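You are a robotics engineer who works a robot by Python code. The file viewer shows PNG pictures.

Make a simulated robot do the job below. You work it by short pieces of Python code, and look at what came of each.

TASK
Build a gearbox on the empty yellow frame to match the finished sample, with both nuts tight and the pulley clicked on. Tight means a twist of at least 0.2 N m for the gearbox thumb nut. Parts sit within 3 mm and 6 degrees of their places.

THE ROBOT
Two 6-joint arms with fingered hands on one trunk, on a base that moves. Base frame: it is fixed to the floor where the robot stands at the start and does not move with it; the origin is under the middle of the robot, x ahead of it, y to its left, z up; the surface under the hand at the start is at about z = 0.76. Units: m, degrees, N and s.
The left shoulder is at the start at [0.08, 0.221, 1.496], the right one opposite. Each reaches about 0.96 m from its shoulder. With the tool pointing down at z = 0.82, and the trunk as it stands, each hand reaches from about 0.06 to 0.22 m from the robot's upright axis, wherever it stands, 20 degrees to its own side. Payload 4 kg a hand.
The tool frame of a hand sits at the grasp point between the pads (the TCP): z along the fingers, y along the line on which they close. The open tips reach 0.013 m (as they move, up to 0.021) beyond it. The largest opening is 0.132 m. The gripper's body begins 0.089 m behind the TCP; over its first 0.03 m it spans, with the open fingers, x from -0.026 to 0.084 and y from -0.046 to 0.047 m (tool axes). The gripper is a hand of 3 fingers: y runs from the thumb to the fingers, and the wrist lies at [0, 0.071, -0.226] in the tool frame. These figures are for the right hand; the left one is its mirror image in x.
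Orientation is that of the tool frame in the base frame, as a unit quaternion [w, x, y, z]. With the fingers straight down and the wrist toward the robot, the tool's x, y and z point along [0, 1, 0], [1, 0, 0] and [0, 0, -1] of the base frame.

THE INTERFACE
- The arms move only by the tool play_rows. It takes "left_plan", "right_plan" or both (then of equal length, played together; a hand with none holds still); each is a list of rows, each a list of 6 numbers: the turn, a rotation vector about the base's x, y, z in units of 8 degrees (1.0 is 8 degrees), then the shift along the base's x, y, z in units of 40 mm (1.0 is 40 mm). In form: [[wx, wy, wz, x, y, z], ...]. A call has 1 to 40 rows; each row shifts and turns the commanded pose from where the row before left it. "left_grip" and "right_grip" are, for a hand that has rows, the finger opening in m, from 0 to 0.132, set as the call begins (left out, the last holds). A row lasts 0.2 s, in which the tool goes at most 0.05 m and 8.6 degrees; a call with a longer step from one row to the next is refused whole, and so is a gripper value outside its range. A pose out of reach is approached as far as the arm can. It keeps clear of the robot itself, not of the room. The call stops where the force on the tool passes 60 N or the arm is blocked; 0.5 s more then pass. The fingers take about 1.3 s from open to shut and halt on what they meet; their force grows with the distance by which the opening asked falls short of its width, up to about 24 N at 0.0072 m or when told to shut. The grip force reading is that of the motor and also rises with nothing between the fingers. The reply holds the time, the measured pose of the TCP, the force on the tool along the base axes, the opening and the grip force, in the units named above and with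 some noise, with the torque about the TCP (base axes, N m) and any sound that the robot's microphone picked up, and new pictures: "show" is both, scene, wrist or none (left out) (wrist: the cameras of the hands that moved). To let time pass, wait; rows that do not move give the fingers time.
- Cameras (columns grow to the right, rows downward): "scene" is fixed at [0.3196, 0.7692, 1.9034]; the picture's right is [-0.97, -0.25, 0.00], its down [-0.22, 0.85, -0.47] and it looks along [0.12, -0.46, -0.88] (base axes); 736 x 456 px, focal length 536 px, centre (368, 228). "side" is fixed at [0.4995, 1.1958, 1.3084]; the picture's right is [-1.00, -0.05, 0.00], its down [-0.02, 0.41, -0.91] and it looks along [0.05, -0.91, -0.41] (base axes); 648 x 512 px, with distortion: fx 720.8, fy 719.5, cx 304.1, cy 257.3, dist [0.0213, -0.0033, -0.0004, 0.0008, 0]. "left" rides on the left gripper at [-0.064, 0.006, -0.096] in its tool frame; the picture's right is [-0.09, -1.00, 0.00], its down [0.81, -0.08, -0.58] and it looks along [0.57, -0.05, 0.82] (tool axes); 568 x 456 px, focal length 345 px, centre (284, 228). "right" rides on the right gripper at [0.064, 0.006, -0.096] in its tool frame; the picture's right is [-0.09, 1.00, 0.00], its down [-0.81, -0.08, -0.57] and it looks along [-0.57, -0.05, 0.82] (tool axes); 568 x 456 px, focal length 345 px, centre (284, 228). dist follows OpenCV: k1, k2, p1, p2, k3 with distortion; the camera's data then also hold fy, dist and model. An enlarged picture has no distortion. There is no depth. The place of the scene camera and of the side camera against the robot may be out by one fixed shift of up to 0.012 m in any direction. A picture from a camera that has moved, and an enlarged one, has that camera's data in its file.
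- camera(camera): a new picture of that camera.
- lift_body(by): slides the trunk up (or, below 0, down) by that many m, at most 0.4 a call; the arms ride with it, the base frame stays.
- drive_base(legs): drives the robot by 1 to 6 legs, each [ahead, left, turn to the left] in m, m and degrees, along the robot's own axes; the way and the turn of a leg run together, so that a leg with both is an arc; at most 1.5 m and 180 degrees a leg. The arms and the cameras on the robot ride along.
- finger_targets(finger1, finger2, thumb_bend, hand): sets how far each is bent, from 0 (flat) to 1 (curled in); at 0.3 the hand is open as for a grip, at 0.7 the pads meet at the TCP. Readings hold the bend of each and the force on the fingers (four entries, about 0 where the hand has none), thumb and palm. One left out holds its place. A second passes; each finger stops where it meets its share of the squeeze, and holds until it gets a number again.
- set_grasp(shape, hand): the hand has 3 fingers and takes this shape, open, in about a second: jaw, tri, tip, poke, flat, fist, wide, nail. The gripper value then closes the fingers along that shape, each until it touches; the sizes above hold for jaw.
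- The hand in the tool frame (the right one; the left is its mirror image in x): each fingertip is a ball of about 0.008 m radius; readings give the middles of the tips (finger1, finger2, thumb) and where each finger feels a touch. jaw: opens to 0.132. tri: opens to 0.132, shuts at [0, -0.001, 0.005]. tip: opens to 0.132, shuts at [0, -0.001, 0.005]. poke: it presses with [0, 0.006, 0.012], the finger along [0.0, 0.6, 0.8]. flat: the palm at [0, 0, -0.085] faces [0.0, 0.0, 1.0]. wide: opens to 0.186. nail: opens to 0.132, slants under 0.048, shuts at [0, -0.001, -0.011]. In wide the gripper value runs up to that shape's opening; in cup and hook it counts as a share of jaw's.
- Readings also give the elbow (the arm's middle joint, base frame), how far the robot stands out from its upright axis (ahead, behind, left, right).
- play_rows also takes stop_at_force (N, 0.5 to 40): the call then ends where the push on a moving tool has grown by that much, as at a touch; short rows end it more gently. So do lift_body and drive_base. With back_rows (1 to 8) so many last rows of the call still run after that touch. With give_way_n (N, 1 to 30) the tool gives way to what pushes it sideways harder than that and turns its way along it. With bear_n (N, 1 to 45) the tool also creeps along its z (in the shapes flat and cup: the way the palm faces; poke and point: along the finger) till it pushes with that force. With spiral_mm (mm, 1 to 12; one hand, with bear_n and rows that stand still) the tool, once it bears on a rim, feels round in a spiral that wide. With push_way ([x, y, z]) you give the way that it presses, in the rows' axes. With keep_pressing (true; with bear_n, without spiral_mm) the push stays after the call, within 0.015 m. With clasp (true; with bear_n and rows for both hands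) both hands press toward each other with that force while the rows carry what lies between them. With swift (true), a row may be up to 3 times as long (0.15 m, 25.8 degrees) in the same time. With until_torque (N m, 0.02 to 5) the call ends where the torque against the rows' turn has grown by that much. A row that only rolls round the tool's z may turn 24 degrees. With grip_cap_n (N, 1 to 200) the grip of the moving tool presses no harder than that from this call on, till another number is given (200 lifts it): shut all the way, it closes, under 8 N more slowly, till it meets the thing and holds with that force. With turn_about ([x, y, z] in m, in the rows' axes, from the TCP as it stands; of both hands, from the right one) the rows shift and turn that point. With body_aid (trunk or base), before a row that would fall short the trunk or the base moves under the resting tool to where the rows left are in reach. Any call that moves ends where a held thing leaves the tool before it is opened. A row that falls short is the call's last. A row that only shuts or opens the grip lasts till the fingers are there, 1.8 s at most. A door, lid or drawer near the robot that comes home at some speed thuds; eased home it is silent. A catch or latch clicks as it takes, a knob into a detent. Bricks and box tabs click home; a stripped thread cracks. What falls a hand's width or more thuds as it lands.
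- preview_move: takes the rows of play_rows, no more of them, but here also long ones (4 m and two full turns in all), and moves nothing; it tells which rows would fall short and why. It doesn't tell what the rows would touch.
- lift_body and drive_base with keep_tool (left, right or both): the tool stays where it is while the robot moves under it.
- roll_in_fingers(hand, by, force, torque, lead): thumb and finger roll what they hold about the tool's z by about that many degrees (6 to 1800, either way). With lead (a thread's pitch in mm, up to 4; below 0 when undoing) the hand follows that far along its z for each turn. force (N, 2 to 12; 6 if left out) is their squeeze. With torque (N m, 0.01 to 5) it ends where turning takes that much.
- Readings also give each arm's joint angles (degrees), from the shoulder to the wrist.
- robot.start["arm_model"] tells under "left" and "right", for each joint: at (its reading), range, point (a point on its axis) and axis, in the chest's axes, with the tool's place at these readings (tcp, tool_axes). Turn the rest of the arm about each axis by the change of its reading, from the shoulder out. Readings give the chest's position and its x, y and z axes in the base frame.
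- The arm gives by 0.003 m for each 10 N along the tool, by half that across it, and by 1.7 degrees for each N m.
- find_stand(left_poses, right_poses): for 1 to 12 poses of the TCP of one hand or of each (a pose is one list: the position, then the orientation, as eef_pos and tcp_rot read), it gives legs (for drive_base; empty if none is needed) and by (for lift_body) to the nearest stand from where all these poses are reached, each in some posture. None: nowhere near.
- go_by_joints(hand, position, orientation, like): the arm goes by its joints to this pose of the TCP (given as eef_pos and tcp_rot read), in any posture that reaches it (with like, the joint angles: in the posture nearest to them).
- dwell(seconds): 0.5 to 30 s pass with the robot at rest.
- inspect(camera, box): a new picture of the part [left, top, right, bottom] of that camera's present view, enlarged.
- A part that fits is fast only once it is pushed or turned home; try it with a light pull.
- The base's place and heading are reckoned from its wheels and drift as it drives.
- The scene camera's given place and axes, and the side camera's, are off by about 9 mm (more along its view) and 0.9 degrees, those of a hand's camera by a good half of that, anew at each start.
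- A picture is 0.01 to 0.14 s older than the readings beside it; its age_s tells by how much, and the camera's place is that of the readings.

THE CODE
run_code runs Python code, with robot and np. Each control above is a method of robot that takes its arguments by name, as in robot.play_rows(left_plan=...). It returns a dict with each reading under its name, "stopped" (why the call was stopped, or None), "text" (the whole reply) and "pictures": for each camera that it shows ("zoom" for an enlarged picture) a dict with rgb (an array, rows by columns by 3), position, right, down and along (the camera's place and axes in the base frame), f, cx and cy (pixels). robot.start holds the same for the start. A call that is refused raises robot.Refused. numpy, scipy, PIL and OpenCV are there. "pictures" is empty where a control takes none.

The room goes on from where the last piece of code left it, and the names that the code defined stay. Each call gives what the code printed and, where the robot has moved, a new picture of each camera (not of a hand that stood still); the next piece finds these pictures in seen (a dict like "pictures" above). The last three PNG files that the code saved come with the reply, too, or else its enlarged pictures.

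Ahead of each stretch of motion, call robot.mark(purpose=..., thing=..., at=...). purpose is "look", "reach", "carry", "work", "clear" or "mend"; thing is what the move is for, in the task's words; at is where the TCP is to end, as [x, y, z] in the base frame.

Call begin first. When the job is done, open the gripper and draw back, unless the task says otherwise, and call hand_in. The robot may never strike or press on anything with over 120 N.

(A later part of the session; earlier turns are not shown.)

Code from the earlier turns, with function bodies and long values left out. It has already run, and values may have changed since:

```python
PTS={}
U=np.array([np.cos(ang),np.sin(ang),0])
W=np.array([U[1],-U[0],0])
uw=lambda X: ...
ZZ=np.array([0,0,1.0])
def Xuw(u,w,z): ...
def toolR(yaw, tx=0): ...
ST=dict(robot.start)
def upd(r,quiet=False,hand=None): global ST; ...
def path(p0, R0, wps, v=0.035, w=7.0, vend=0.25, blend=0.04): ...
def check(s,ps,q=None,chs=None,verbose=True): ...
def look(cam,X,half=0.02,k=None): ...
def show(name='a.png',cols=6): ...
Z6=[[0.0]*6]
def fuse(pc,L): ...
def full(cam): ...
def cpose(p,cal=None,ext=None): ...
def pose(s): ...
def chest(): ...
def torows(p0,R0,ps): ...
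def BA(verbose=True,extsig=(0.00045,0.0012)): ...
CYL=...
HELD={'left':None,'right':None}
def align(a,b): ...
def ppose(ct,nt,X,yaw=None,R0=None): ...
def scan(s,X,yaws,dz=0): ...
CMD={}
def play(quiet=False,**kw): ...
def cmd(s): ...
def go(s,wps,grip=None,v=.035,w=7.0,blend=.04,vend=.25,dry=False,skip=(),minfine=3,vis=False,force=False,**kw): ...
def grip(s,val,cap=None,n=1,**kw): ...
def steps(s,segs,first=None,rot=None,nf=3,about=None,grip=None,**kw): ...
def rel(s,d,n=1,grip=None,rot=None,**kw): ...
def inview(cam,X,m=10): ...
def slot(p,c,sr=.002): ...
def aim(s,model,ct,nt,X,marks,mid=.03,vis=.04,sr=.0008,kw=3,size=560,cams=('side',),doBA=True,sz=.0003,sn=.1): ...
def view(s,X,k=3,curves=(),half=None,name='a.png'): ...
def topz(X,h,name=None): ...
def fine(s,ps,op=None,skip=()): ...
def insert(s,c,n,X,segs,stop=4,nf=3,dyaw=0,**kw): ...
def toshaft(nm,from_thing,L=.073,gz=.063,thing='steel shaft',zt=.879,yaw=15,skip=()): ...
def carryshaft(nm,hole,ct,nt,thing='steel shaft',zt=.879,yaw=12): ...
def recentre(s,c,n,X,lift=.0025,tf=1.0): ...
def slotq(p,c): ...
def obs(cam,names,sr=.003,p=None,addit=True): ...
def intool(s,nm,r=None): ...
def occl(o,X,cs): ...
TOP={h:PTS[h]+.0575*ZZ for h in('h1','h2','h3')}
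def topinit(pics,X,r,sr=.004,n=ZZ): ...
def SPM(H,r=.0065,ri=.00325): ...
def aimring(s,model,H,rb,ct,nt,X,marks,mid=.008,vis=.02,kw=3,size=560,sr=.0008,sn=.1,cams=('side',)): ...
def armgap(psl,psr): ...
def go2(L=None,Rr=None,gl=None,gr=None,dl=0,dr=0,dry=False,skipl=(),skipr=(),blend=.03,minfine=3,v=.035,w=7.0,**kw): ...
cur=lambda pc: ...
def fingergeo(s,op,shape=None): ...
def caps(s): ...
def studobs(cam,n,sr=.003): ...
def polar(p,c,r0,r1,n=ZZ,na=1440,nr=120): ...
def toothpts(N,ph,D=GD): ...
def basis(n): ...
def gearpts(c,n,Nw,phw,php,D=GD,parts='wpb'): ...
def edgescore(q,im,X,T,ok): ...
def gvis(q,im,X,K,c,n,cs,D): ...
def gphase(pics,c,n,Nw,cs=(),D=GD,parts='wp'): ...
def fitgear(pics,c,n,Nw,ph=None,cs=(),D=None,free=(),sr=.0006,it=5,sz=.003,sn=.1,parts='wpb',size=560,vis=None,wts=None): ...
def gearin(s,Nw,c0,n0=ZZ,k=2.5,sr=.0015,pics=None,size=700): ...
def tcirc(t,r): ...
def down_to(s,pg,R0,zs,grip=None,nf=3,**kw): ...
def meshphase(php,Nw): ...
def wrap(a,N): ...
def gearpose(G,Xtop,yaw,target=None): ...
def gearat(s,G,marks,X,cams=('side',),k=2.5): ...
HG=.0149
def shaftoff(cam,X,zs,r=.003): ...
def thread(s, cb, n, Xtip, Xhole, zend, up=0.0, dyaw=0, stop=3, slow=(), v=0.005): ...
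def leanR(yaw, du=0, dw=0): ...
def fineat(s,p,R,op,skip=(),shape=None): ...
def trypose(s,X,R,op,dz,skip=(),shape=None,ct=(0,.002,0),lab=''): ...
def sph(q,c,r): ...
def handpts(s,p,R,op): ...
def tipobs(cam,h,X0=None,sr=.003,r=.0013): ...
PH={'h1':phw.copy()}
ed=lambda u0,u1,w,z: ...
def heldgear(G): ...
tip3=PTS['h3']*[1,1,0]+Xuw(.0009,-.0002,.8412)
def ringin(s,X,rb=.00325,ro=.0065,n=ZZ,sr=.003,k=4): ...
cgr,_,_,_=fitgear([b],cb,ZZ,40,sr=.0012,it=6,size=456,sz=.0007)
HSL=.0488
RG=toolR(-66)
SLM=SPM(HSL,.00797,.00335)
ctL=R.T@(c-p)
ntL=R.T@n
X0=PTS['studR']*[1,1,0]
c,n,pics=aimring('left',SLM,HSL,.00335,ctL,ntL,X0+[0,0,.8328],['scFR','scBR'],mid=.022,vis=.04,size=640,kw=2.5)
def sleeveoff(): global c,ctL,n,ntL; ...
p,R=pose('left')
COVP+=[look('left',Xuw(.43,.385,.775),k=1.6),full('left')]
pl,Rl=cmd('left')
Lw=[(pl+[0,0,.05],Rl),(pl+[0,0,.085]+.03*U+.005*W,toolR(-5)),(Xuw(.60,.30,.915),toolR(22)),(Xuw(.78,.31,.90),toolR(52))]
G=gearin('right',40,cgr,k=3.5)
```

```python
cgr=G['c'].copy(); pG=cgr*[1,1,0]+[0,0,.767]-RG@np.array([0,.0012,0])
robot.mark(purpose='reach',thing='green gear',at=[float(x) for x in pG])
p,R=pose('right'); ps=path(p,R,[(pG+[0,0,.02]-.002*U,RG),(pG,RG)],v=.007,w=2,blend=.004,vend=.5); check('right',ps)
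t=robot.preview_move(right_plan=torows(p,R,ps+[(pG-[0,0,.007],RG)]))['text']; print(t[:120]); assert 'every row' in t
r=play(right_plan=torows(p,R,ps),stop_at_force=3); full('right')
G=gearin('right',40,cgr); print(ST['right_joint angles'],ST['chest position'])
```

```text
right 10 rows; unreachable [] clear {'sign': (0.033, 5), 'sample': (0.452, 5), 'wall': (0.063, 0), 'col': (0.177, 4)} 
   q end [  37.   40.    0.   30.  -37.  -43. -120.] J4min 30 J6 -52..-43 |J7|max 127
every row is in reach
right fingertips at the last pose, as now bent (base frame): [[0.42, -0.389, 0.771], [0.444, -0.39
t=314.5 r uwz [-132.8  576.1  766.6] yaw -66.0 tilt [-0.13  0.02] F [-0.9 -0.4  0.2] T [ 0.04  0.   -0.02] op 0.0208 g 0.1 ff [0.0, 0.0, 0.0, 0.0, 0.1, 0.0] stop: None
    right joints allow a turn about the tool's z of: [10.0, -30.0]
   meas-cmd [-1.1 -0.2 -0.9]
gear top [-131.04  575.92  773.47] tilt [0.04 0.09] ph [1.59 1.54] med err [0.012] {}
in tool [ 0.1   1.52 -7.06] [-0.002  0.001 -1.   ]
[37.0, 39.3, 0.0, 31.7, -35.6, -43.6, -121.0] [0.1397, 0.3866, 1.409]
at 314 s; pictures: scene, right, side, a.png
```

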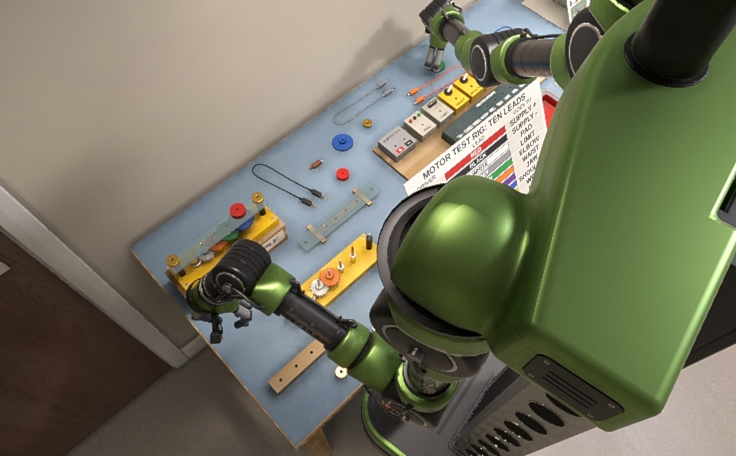

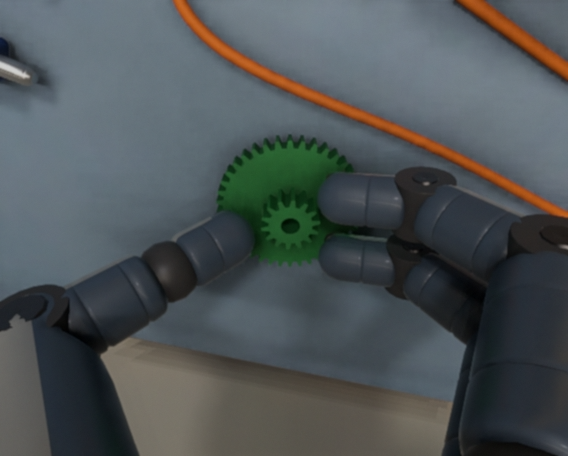

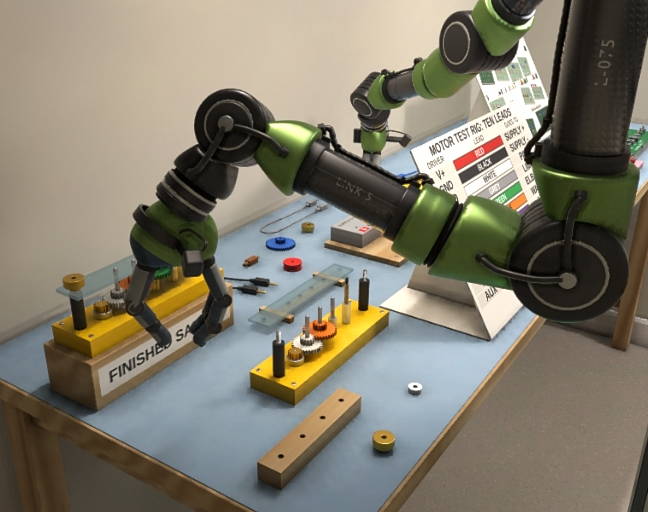

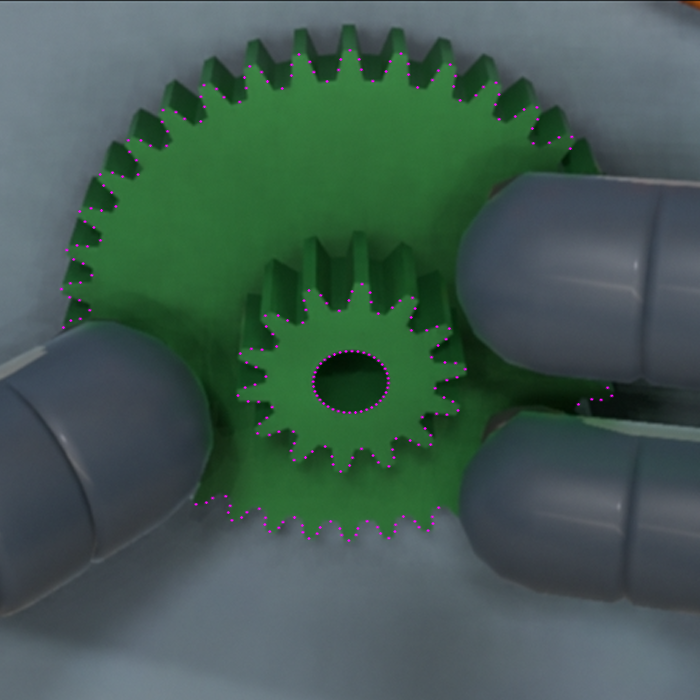

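```python
r=play(right_plan=Z6*4,bear_n=5.5); print((np.array(ST['right_fingertips'])*1e3).round(1).tolist())
assert ST['right_finger forces'][4]>3
r=play(right_plan=Z6*2,right_grip=0.0,grip_cap_n=6,bear_n=5.5); print((np.array(ST['right_fingertips'])*1e3).round(1).tolist())
G=gearin('right',40,G['c']); print(ST['right_joint angles'],ST['chest position'])
```

```text
t=316.1 r uwz [-133.2  577.4  763.8] yaw -66.0 tilt [ 0.18 -0.14] F [-0.8 -1.1  5.8] T [-0.04 -0.1  -0.04] op 0.0204 g 0.0 ff [0.0, 0.1, 0.1, 0.0, 6.3, 0.0] stop: None
    left_mean force: [-0.1, -0.12, 0.16] | right_mean force: [-0.74, -0.55, 4.12] | right_touch: [-, -, [0.0004, -0.0168, -0.0017]] | right joints allow a turn about the tool's z of: [10.0, -30.0]
[[11.7, 18.1, -10.7], [-12.0, 17.5, -11.2], [-0.3, -17.9, -12.5]]
t=317.6 r uwz [-132.8  577.7  763.1] yaw -65.9 tilt [-0.03 -0.04] F [ 0.1 -0.1  4. ] T [ 0.02 -0.   -0.04] op 0.0079 g 5.9 ff [4.8, 2.7, 0.0, 0.0, 7.6, 0.0] stop: None
    left_mean force: [-0.12, 0.17, 0.2] | right_mean force: [-0.23, -0.22, 5.13] | right_touch: [[0.0074, 0.0082, -0.0049], [-0.0071, 0.0069, -0.0084], [0.0005, -0.0066, -0.008]] | right joints allow a turn about the tool's z of: [10.0, -30.0]
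[[12.8, 13.0, -11.2], [-11.7, 11.7, -11.0], [-0.1, -10.5, -12.7]]
gear top [-129.05  575.8   774.38] tilt [0.04 0.05] ph [0.95 0.85] med err [0.01] {}
in tool [  0.67   3.63 -11.18] [-0.002  0.    -1.   ]
[36.9, 40.6, 0.0, 28.6, -36.8, -42.1, -119.3] [0.1395, 0.3878, 1.4084]
at 318 s; pictures: scene, right, side, a.png
```

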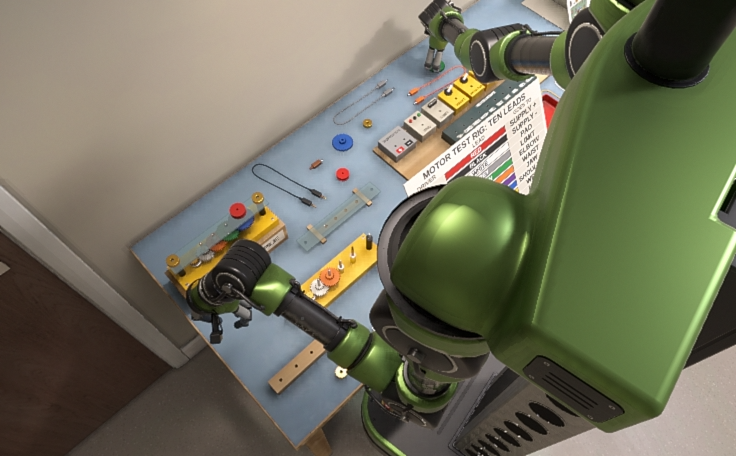

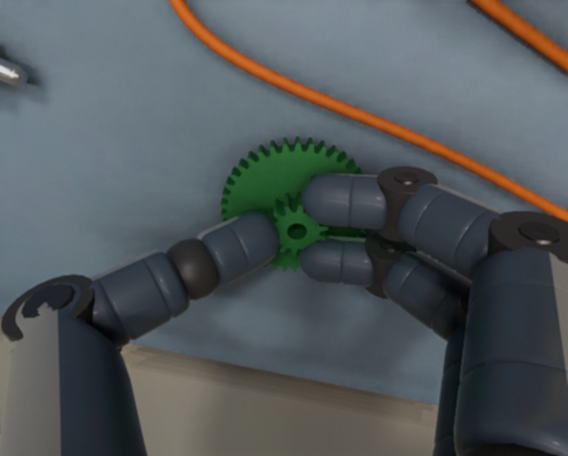

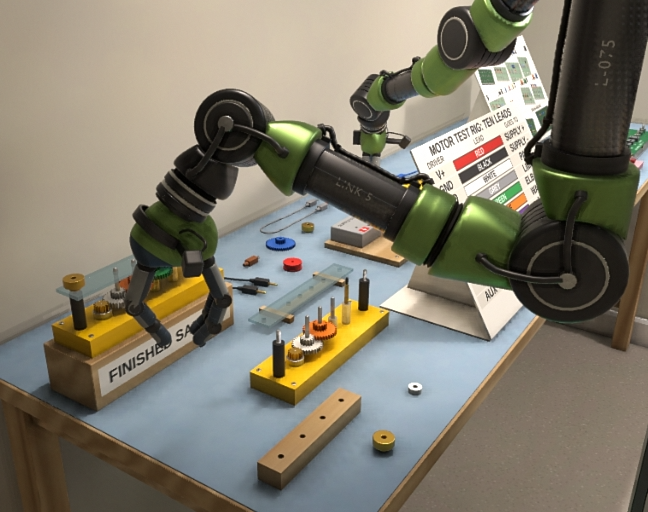

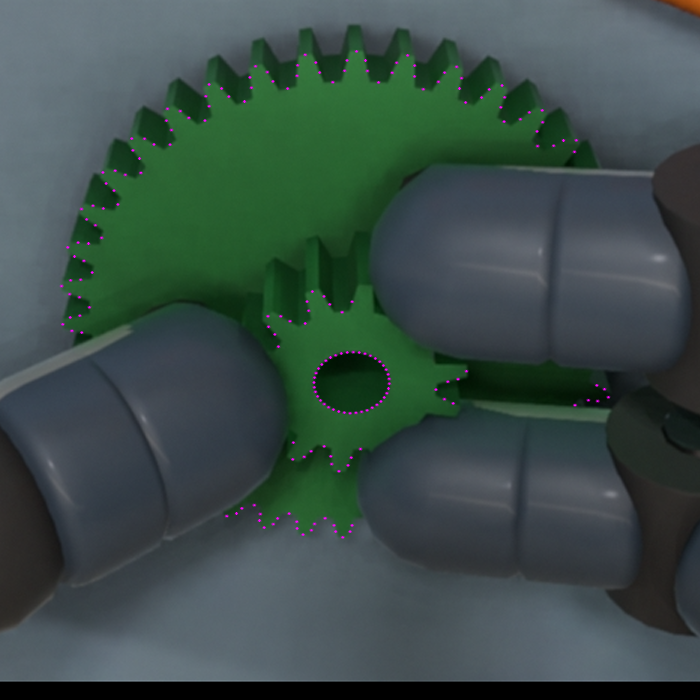

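```python
robot.mark(purpose='carry',thing='green gear onto the third shaft',at=[float(x) for x in TOP['h3']+[0,0,.01]])
r=upd(robot.lift_body(by=.085)); CMD.clear(); print(ST['chest position'])
p,R=pose('right'); G=gearin('right',40,p+R@G['ct'],R@G['nt'])
pT,RT=gearpose(G,tip3+[0,0,HG+.006],2,meshphase(PH['h2'][1],40)); HELD['right']=heldgear(G); pr,Rr_=cmd('right')
Rw=[(Xuw(-.11,.58,.92),toolR(-66)),(Xuw(.15,.53,.975),toolR(-50)),(Xuw(.37,.48,.96),toolR(-27)),(Xuw(.49,.36,.935),toolR(-7)),(pT+[0,0,.045],RT),(pT,RT)]
P=go2(None,Rw,dry=True,skipr=('h3s',))
```

```text
t=319.1 l uwz [779.8 309.6 984.4] yaw 52.0 tilt [-0.23 -0.39] F [-0.1  0.1 -0.2] T [ 0.02 -0.03 -0.01] op 0.0216 g 0.0 ff [0.0, 0.1, 0.0, 0.1, 0.0, 0.0] stop: None
t=319.1 r uwz [-131.  575.  845.] yaw -65.9 tilt [-0.03 -0.04] F [ 0.  -0.4 -0.1] T [-0.01  0.01  0.01] op 0.0069 g 6.5 ff [3.2, 2.9, 0.1, 0.0, 5.2, 0.0] stop: None
    right_touch: [[0.0065, 0.0079, -0.0065], [-0.0075, 0.006, -0.0082], [-0.0014, -0.0057, -0.0095]]
[0.1396, 0.3874, 1.4919]
gear top [-128.73  573.66  855.83] tilt [-0.16 -0.8 ] ph [1.02 0.89] med err [0.013] {}
in tool [  0.87   3.53 -10.79] [ 0.013  0.004 -1.   ]
yaw trim 2.22
right 28 rows; unreachable [] clear {'sign': (0.059, 6), 'sample': (0.102, 22), 'wall': (0.064, 2), 'col': (0.058, 25)} 
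   q end [ -52.   -2.    0.   91.  -35.  -70. -117.] J4min 36 J6 -82..-46 |J7|max 133
   near (mm,row): {'h4s': (8, 27), 'h2s': (9, 27), 'orangeP': (31, 27), 'spXs': (33, 27), 'h1s': (37, 27)}
   rows 28 gap between arms (0.092, 24)
   ok every row is in reach
right
at 319 s; pictures: scene, right, left, side, a.png
```

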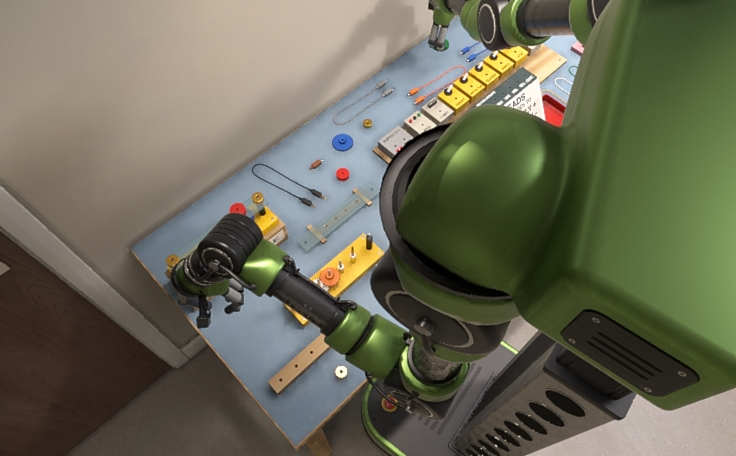

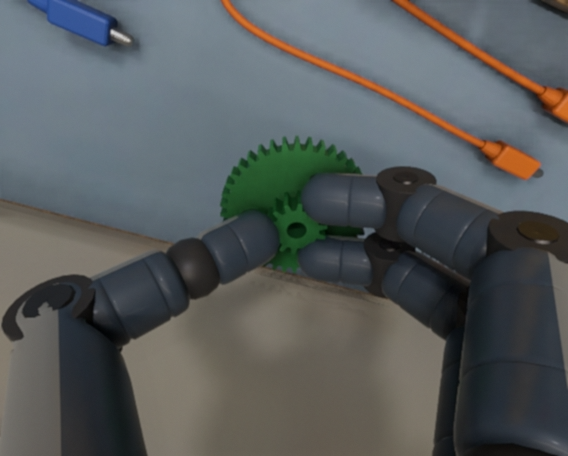

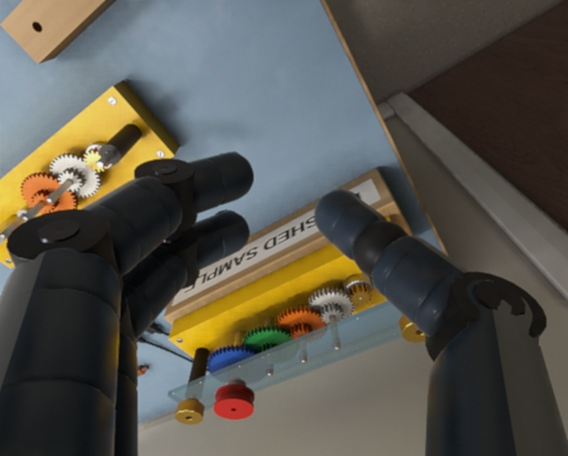

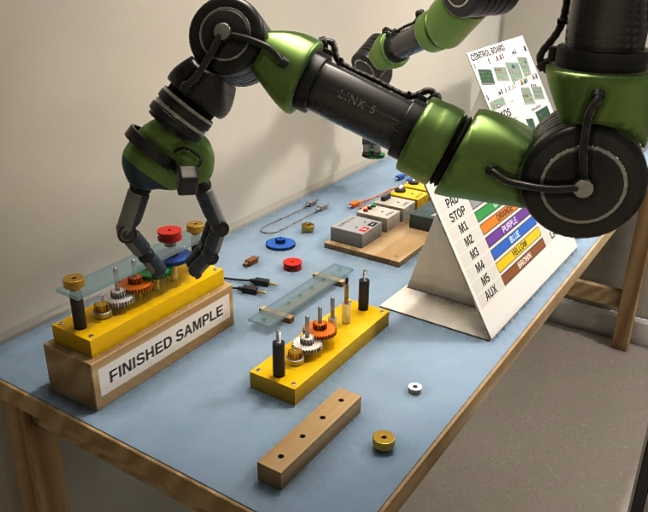

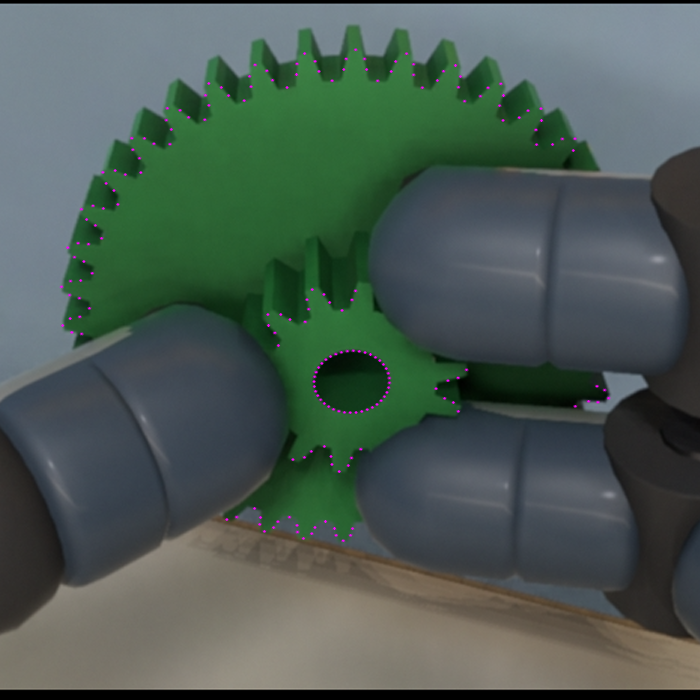

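```python
go2(None,Rw,skipr=('h3s',))
G=gearat('right',G,['spD','scFL','scBL'],tip3)
print('phase err',np.degrees(wrap(meshphase(PH['h2'][1],40)-G['ph'][0],40)))
g,o,pp=shaftoff('side',PTS['h3'],[.814,.82,.824]); print('tip3 lateral',((tip3-PTS['h3'])@g*1e3).round(2),'gear',((G['c']-HG*G['n']-PTS['h3'])@g*1e3).round(2))
t4=tipobs('right','h4',r=.0012); show('b.png')
```

```text
right 28 rows; unreachable [] clear {'sign': (0.059, 6), 'sample': (0.102, 22), 'wall': (0.064, 2), 'col': (0.058, 25)} 
   q end [ -52.   -2.    0.   91.  -35.  -70. -117.] J4min 36 J6 -82..-46 |J7|max 133
   near (mm,row): {'h4s': (8, 27), 'h2s': (9, 27), 'orangeP': (31, 27), 'spXs': (33, 27), 'h1s': (37, 27)}
   rows 28 gap between arms (0.092, 24)
t=326.1 r uwz [518.7 278.  852.6] yaw 4.3 tilt [1.1  0.03] F [-0.3 -0.2 -0.4] T [ 0.04  0.02 -0.03] op 0.0074 g 6.0 ff [3.0, 2.7, 0.1, 0.0, 4.7, 0.0] stop: None
    right_touch: [[0.0073, 0.0078, -0.0068], [-0.0072, 0.0055, -0.0087], [0.0003, -0.0058, -0.0117]] | right joints allow a turn about the tool's z of: [80.0, -40.0]
   meas-cmd [-1.6  2.1  1.4]
    right miss [-0.3  1.7  1.7] q [-51.7, -2.4, 0.0, 92.6, -35.5, -70.4, -116.9] elbow [0.215 0.041 1.118]
right spD off [0.13 0.52] r 9.02 0.02 0.99 
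right scFL off [0.33 1.  ] r 2.60 0 1 
right scBL off [0.23 1.14] r 2.60 0 1 
gear top [519.07 274.41 863.72] tilt [ 0.79 -0.27] ph [ 8.57 20.06] med err [0.014] {}
gear top [519.28 274.36 863.33] tilt [ 1.16 -0.17] ph [ 8.71 19.93] med err [0.114, 0.027] {}
in tool [  0.19   3.45 -10.57] [-0.002  0.003 -1.   ] bottom off [0.11 0.99 7.24]
phase err -0.5065125022482528
lateral dir [-0.53 -0.85  0.  ] offs [-0.4 -0.5 -0.6]
tip3 lateral -0.28 gear -1.18
right h4 tip vs hole [0.34 0.45] r 1.09 0.104 0.92
at 326 s; pictures: scene, right, side, a.png, b.png
```

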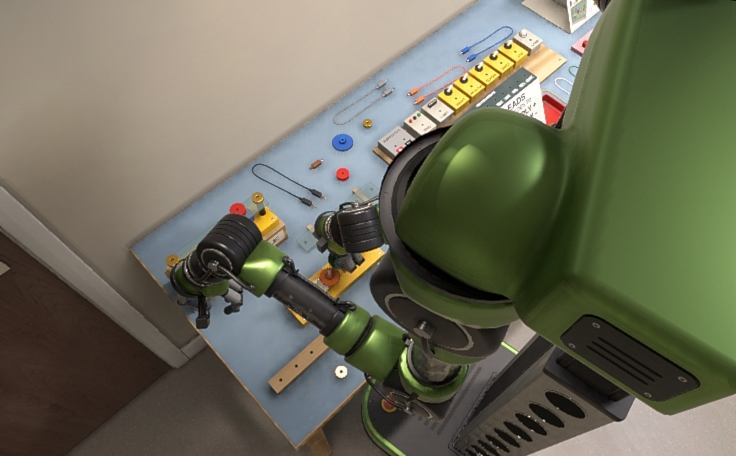

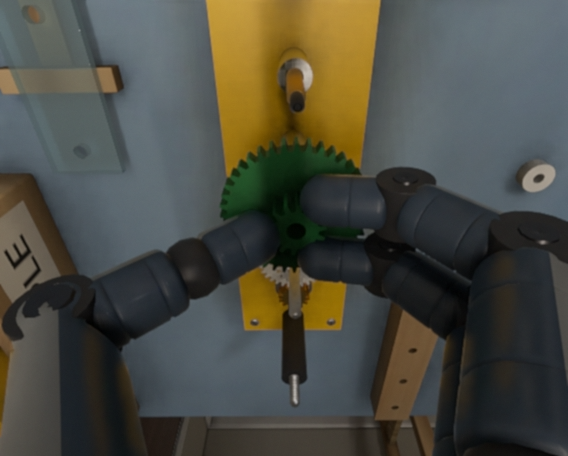

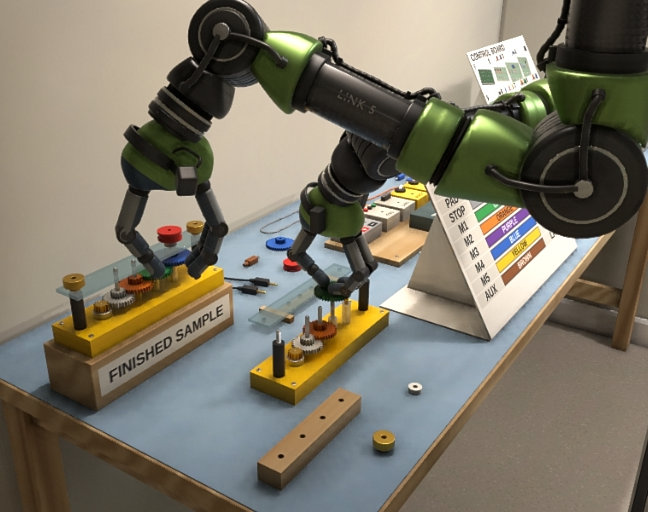

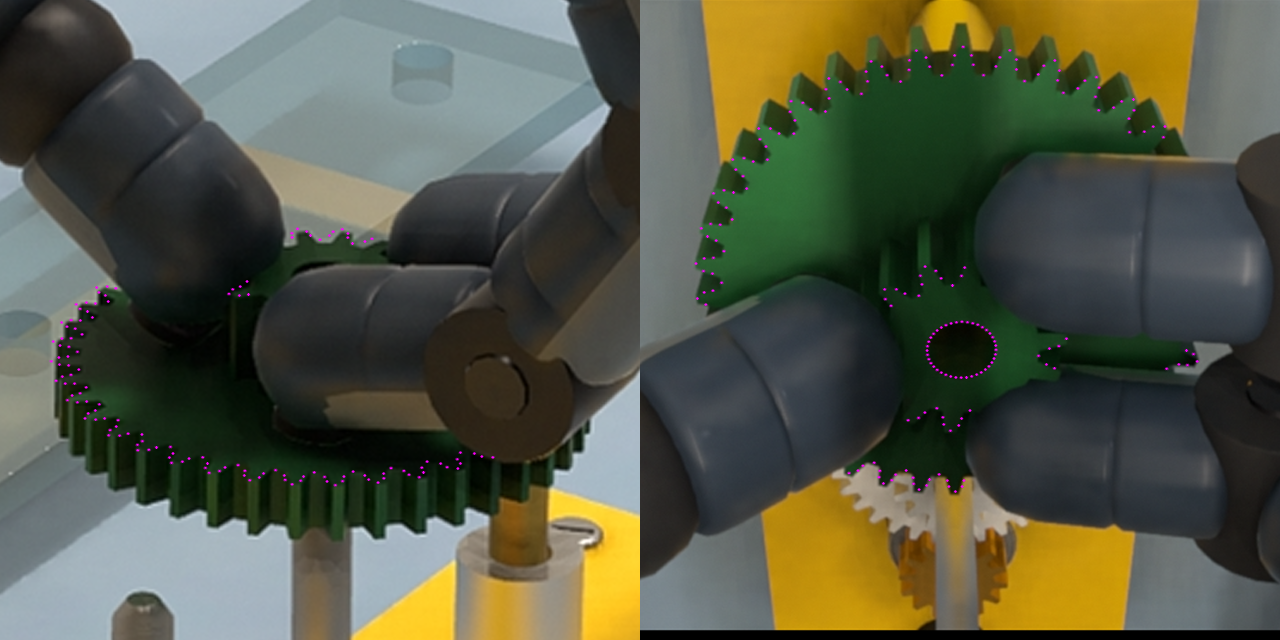

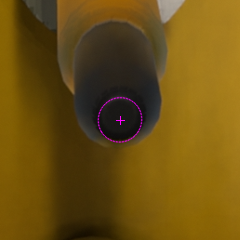

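```python
COVP+=[look('right',Xuw(.53,.385,.775),k=2.5),full('right')]
tip3=PTS['h3']*[1,1,0]+Xuw(.0010,.0003,.8412)
n_=G['n']-.003*U; n_/=np.linalg.norm(n_)
r=thread('right',G['c']-HG*G['n'],n_,tip3,PTS['h3'],.8088,stop=3,dyaw=-.4)
a,b=view('right',PTS['h3']+[0,0,.03],k=2.2)
```

```text
t=329.7 r uwz [517.8 276.5 813.7] yaw 3.9 tilt [-0.13  0.17] F [1.  0.2 0.6] T [-0.02  0.01 -0.02] op 0.0074 g 5.9 ff [3.3, 2.8, 0.1, 0.1, 4.8, 0.0] stop: None
    right_touch: [[0.0065, 0.0082, -0.0055], [-0.0066, 0.0061, -0.0088], [0.0004, -0.0055, -0.0115]] | right joints allow a turn about the tool's z of: [100.0, -40.0]
   meas-cmd [ 0.3 -0.7  0.7]
   rows 15 part end [-0.5 -0.   0.7]
at 330 s; pictures: scene, right, side, a.png
```

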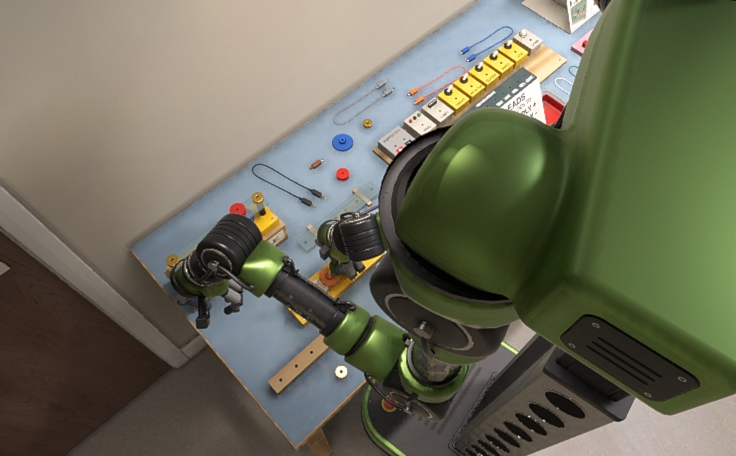

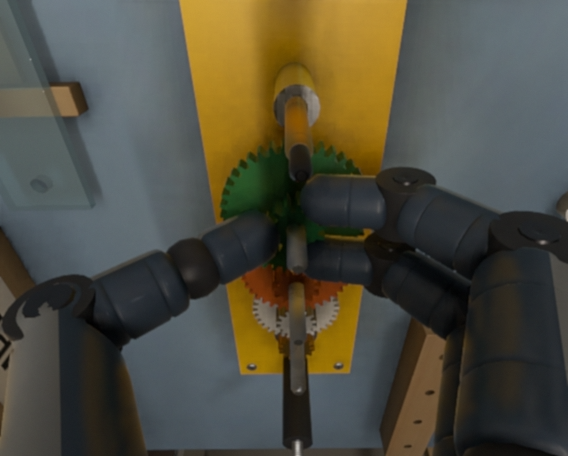

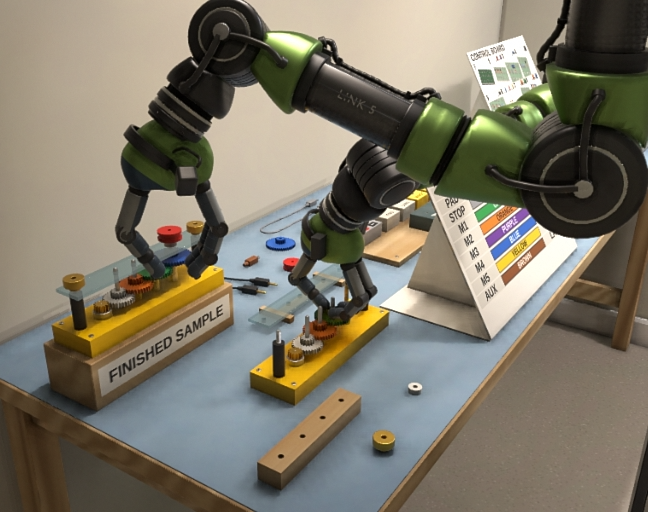

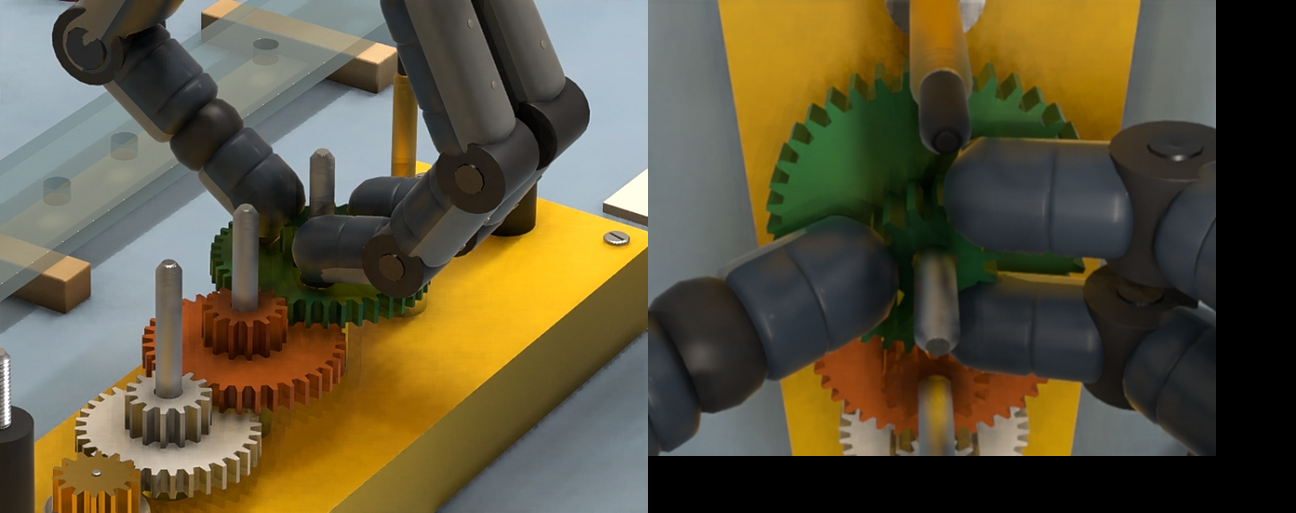

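```python
HELD['right']=None; CYL['greenW']=(PTS['h3']+[0,0,.0308],.0261); CYL['greenP']=(PTS['h3']+[0,0,.0398],.0098)
for y in(-20,-30,-40,-50): trypose('right',PTS['blue']*[1,1,0]+[0,0,.762],toolR(y),.021,0,lab='blue %d'%y)
for y in(-10,0,10,20):
    for z in(.868,.821): trypose('right',PTS['h4']*[1,1,0]+[0,0,z],toolR(y),.021,0,lab='h4 %d %.2f'%(y,z),skip=('h4s','spXs'))
pr,Rr_=cmd('right'); RB=toolR(-32); pB=PTS['blue']*[1,1,0]+[0,0,.767]-RB@np.array([0,.0012,0])
Rw=[(pr+[0,0,.055],Rr_),(pr+[0,0,.085]+.005*W,Rr_),(Xuw(.47,.38,.935),toolR(-9)),(Xuw(.33,.52,.92),toolR(-27)),(pB+[0,0,.09]+.01*U,RB),(pB+[0,0,.05],RB)]
ps=go('right',Rw,dry=True,skip=('h3s','greenW','greenP','spTs','orangeP','orangeW'))
```

```text
blue -20  J4 46 J6 -36 J7 -127 {'sign': 38} {'rig': 23, 'wall': 56, 'sign': 207}
blue -30  J4 43 J6 -42 J7 -113 {'sign': 45} {'rig': 32, 'wall': 60, 'sign': 209}
blue -40  J4 39 J6 -47 J7 -101 {} {'rig': 39, 'wall': 65, 'sign': 212}
blue -50  J4 34 J6 -52 J7 -90 {} {'rig': 39, 'wall': 73, 'sign': 204}
h4 -10 0.87  J4 98 J6 -79 J7 -108 {'sign': 35} {'h3s': 35, 'sign': 38, 'studR': 44}
h4 -10 0.82  J4 89 J6 -73 J7 -103 {'sign': 42} {'greenW': 8, 'greenP': 9, 'h3s': 14}
h4 0 0.87  J4 99 J6 -73 J7 -117 {'sign': 41} {'h3s': 37, 'studR': 41, 'sign': 44}
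h4 0 0.82  J4 91 J6 -66 J7 -112 {'sign': 40} {'greenW': 8, 'greenP': 12, 'h3s': 18}
h4 10 0.87  J4 101 J6 -67 J7 -127 {} {'studR': 38, 'h3s': 39, 'sl2s': 47}
h4 10 0.82  J4 92 J6 -60 J7 -122 {'sign': 38} {'greenW': 9, 'greenP': 16, 'h3s': 21}
h4 20 0.87  J4 102 J6 -61 J7 -138 {'col': 50} {'studR': 36, 'h3s': 40, 'sl2s': 46}
h4 20 0.82  J4 93 J6 -54 J7 -134 {'sign': 32} {'greenW': 10, 'greenP': 18, 'sl2s': 20}
right 18 rows; unreachable [] clear {'sign': (0.041, 17), 'sample': (0.102, 5), 'wall': (0.084, 16), 'col': (0.058, 1)} 
   q end [  -2.   18.    0.   61.  -34.  -53. -121.] J4min 61 J6 -78..-53 |J7|max 129
   near (mm,row): {'h4s': (12, 0), 'h2s': (13, 0), 'spXs': (13, 0), 'spMs': (24, 0), 'whiteW': (35, 0)}
at 330 s; pictures: none, as the robot has not moved
```

```python
robot.mark(purpose='clear',thing='green gear',at=[float(x) for x in pr+[0,0,.085]])
grip('right',.0208)
RB=toolR(-38); pB=PTS['blue']*[1,1,0]+[0,0,.767]-RB@np.array([0,.0012,0])
robot.mark(purpose='reach',thing='blue gear',at=[float(x) for x in pB])
Rw=[(pr+[0,0,.055],Rr_),(pr+[0,0,.085]+.005*W,Rr_),(Xuw(.47,.38,.935),toolR(-10)),(Xuw(.33,.525,.925),toolR(-31)),(pB+[0,0,.09]+.01*U,RB),(pB+[0,0,.05],RB)]
go('right',Rw,skip=('h3s','greenW','greenP','spTs','orangeP','orangeW'))
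a=look('side',PTS['h3']+[0,0,.03],k=6); cg3,ng3,phg3,_=fitgear([a],PTS['h3']+[0,0,.0398],ZZ,40,parts='wp',sr=.001,sz=.002,sn=.05,size=560); PH['h3']=phg3.copy()
for h in('h1','h2','h3'): tipobs('side',h,r=.0015)
t4s=tipobs('side','h4',r=.0012); show('b.png',3)
G=gearin('right',44,PTS['blue'],k=3.3)
```

```text
t=331.4 r uwz [517.6 276.4 813.2] yaw 3.7 tilt [-0.13  0.17] F [-0.5 -0.6  0. ] T [ 0.01 -0.03  0.03] op 0.0206 g 0.0 ff [0.0, 0.0, 0.0, 0.0, 0.1, 0.0] stop: None
    left_mean force: [-0.07, 0.05, -0.32] | right_mean force: [-0.14, 0.14, 1.07] | right joints allow a turn about the tool's z of: [100.0, -40.0]
   meas-cmd [ 0.  -0.6  0. ]
   tips [[12.0, 16.5, -11.0], [-12.2, 15.5, -10.8], [0.5, -19.1, -13.1]]
right 18 rows; unreachable [] clear {'sign': (0.044, 17), 'sample': (0.102, 5), 'wall': (0.085, 17), 'col': (0.058, 1)} 
   q end [  -3.   19.    0.   59.  -37.  -56. -114.] J4min 59 J6 -79..-56 |J7|max 126
   near (mm,row): {'h4s': (15, 1), 'spXs': (15, 0), 'h2s': (16, 0), 'spMs': (26, 0), 'whiteW': (37, 0)}
t=335.8 r uwz [258.  556.3 816.5] yaw -37.8 tilt [-0.2   0.12] F [0.8 0.5 0.3] T [0.01 0.02 0.02] op 0.0202 g 0.1 ff [0.0, 0.0, 0.1, 0.1, 0.1, 0.0] stop: None
    right joints allow a turn about the tool's z of: [70.0, -40.0]
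   meas-cmd [ 0.6 -1.1 -0.5]
   miss [ 0.6 -0.1 -0.9] q [-2.7, 17.8, 0.0, 61.1, -36.2, -56.6, -115.3]
gear top [519.21 273.   824.89] tilt [-0.02 -0.07] ph [ 8.77 20.35] med err [0.033] {}
side h1 tip vs hole [-0.59 -0.1 ] r 1.35 0.081 0.88
side h2 tip vs hole [-0.88  0.06] r 1.32 0.067 0.88
side h3 tip vs hole [-0.76 -0.04] r 1.38 0.062 0.89
side h4 tip vs hole [-1.29  0.67] r 1.38 0.172 1.0
gear top [257.58 556.38 773.6 ] tilt [-0.12 -0.01] ph [2.85 2.85] med err [0.01] {}
in tool [ 0.96  0.36 42.47] [ 0.001  0.002 -1.   ]
at 336 s; pictures: scene, right, side, b.png, a.png
```

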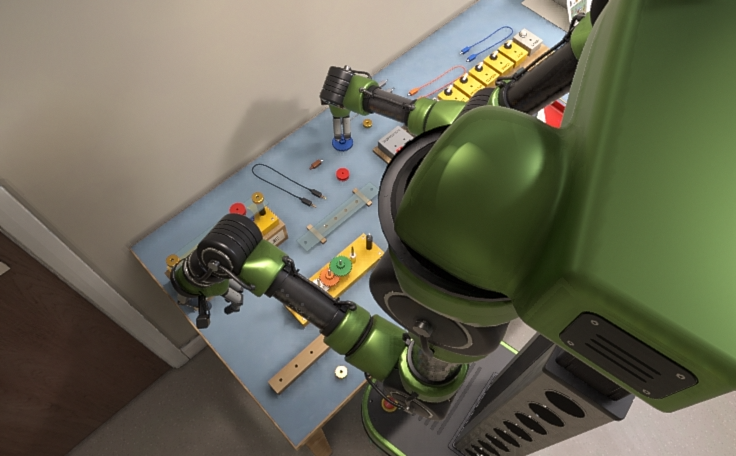

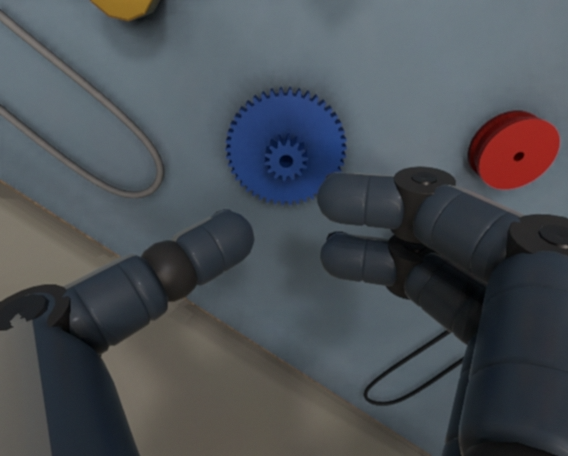

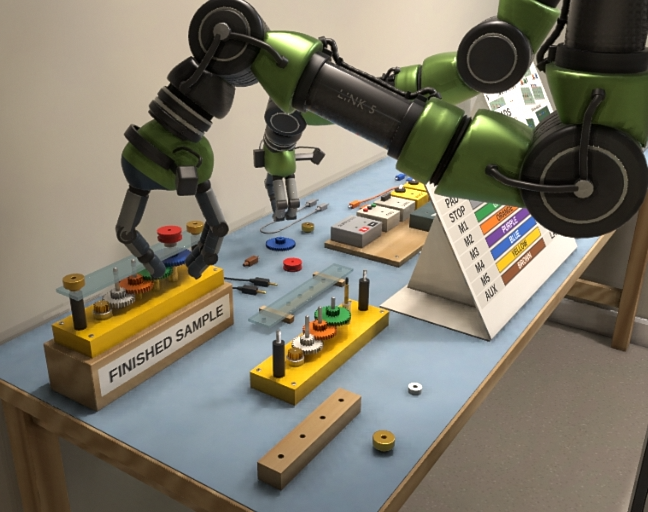

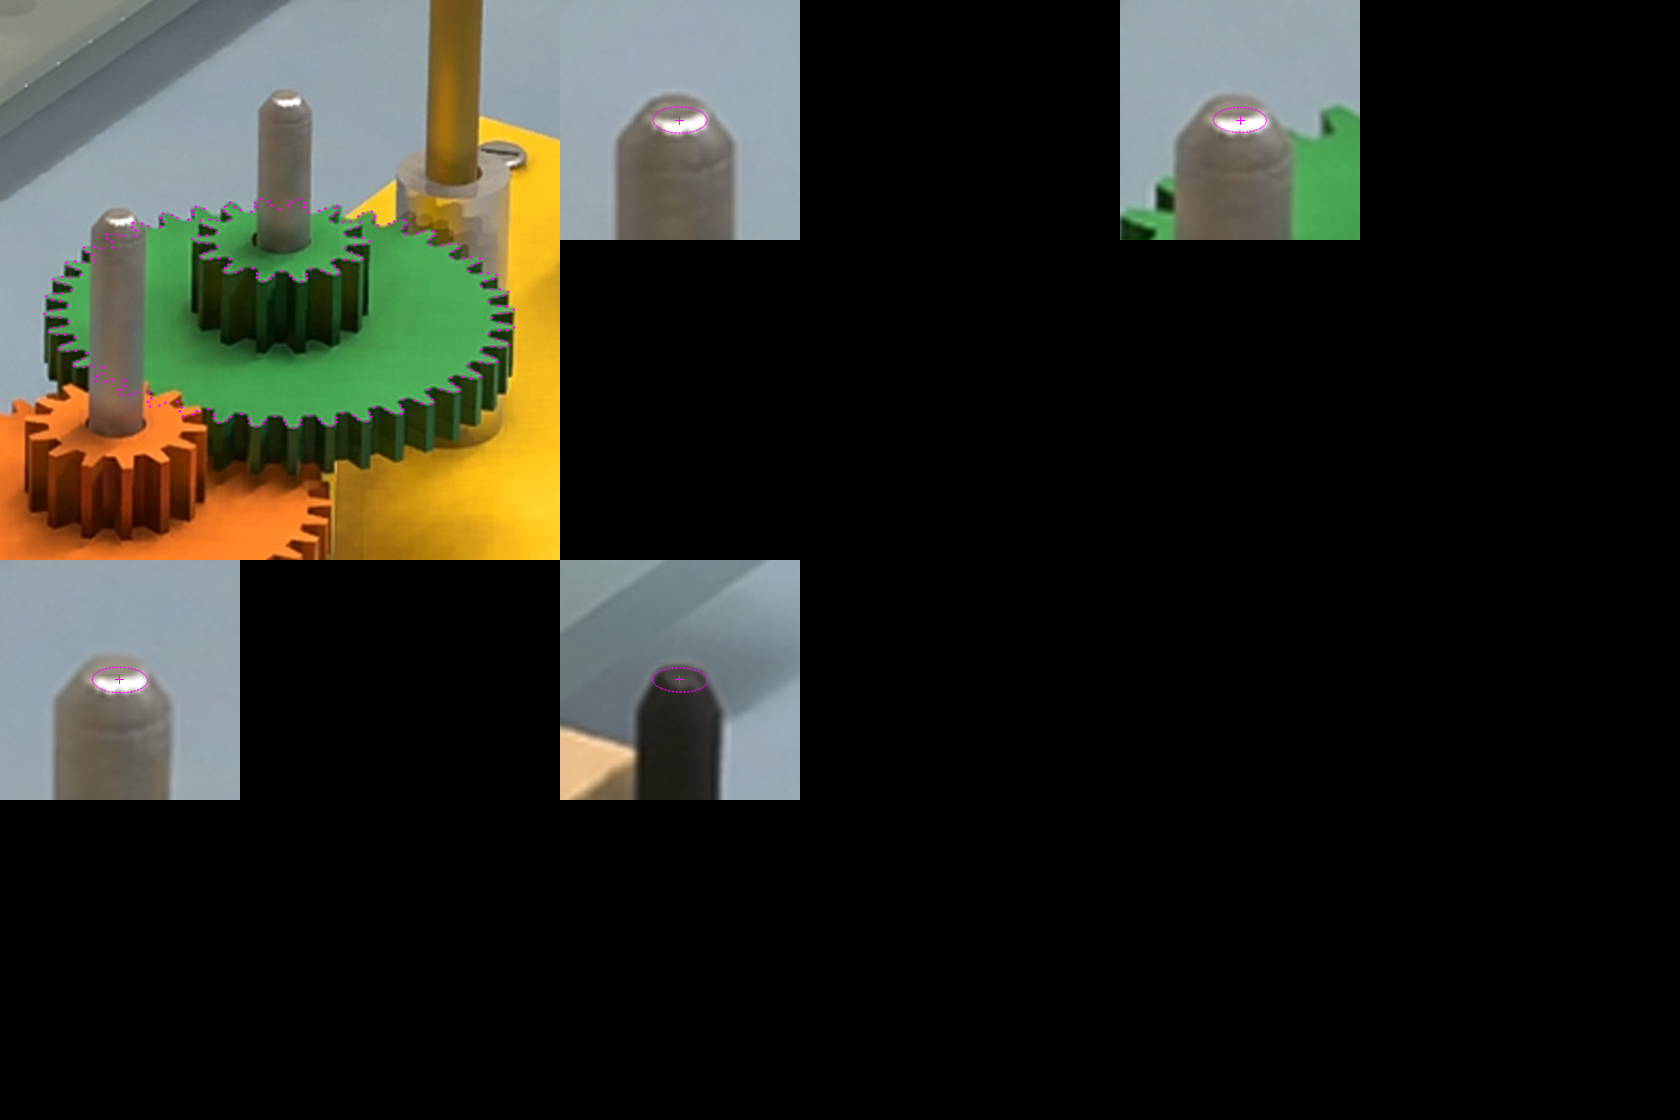

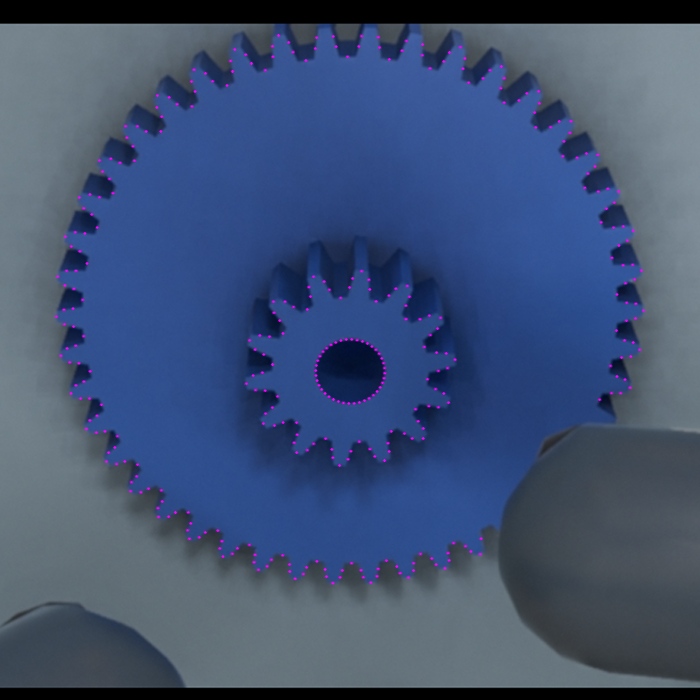

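```python
REDP=[look('right',PTS['red']-[0,0,.005],k=4)]
cbl=G['c'].copy(); pB=cbl*[1,1,0]+[0,0,.7665]-RB@np.array([0,.0012,0])
down_to('right',pB,RB,[5,6,7,7,7,6,5,4,3],stop_at_force=3)
G=gearin('right',44,cbl); assert abs(G['ct'][0])<.0018 and abs(G['ct'][1]-.0012)<.002
r=play(right_plan=Z6*4,bear_n=5.5); print((np.array(ST['right_fingertips'])*1e3).round(1).tolist())
assert ST['right_finger forces'][4]>3
r=play(right_plan=Z6*2,right_grip=0.0,grip_cap_n=6,bear_n=5.5); print((np.array(ST['right_fingertips'])*1e3).round(1).tolist())
G=gearin('right',44,G['c'])
```

```text
t=338.4 r uwz [257.1 556.3 767.7] yaw -38.3 tilt [ 0.22 -0.1 ] F [-0.6  0.3 -0.9] T [ 0.02 -0.02  0.03] op 0.0202 g 0.1 ff [0.0, 0.0, 0.1, 0.1, 0.0, 0.0] stop: None
    right joints allow a turn about the tool's z of: [30.0, -40.0]
   meas-cmd [ 0.7 -0.8  0.4]
gear top [258.38 555.55 774.01] tilt [0.08 0.02] ph [2.92 2.9 ] med err [0.012] {}
in tool [-0.55  1.53 -7.01] [ 0.001 -0.003 -1.   ]
t=339.4 r uwz [256.  559.2 764.3] yaw -38.4 tilt [ 0.32 -0.34] F [-2.1  0.1  6.1] T [-0.1  -0.05 -0.04] op 0.0209 g 0.0 ff [0.0, 0.0, 0.1, 0.0, 5.8, 0.0] stop: None
    left_mean force: [-0.05, -0.01, -0.18] | right_mean force: [-0.18, -0.32, 2.26] | right_touch: [-, -, [-0.0006, -0.0175, -0.0015]] | right joints allow a turn about the tool's z of: [30.0, -40.0]
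[[12.3, 18.1, -11.0], [-11.6, 17.3, -12.0], [0.1, -18.8, -13.7]]
t=340.7 r uwz [257.4 558.3 764.5] yaw -38.3 tilt [ 0.32 -0.34] F [-0.9 -0.6  3.7] T [ 0.01 -0.02 -0.01] op 0.0089 g 6.2 ff [4.9, 2.6, 0.0, 0.1, 6.3, 0.0] stop: None
    left_mean force: [0.19, 0.18, -0.37] | right_mean force: [-0.16, -0.12, 4.64] | right_touch: [[0.0079, 0.0105, -0.0064], [-0.0062, 0.0094, -0.0107], [0.0011, -0.006, -0.0087]] | right joints allow a turn about the tool's z of: [30.0, -40.0]
[[12.1, 14.4, -10.8], [-12.0, 10.9, -10.7], [0.6, -11.2, -13.2]]
gear top [259.   555.43 775.57] tilt [0.03 0.02] ph [2.48 2.42] med err [0.01] {}
in tool [  0.51   3.77 -11.73] [ 0.001 -0.008 -1.   ]
at 341 s; pictures: scene, right, side, a.png
```

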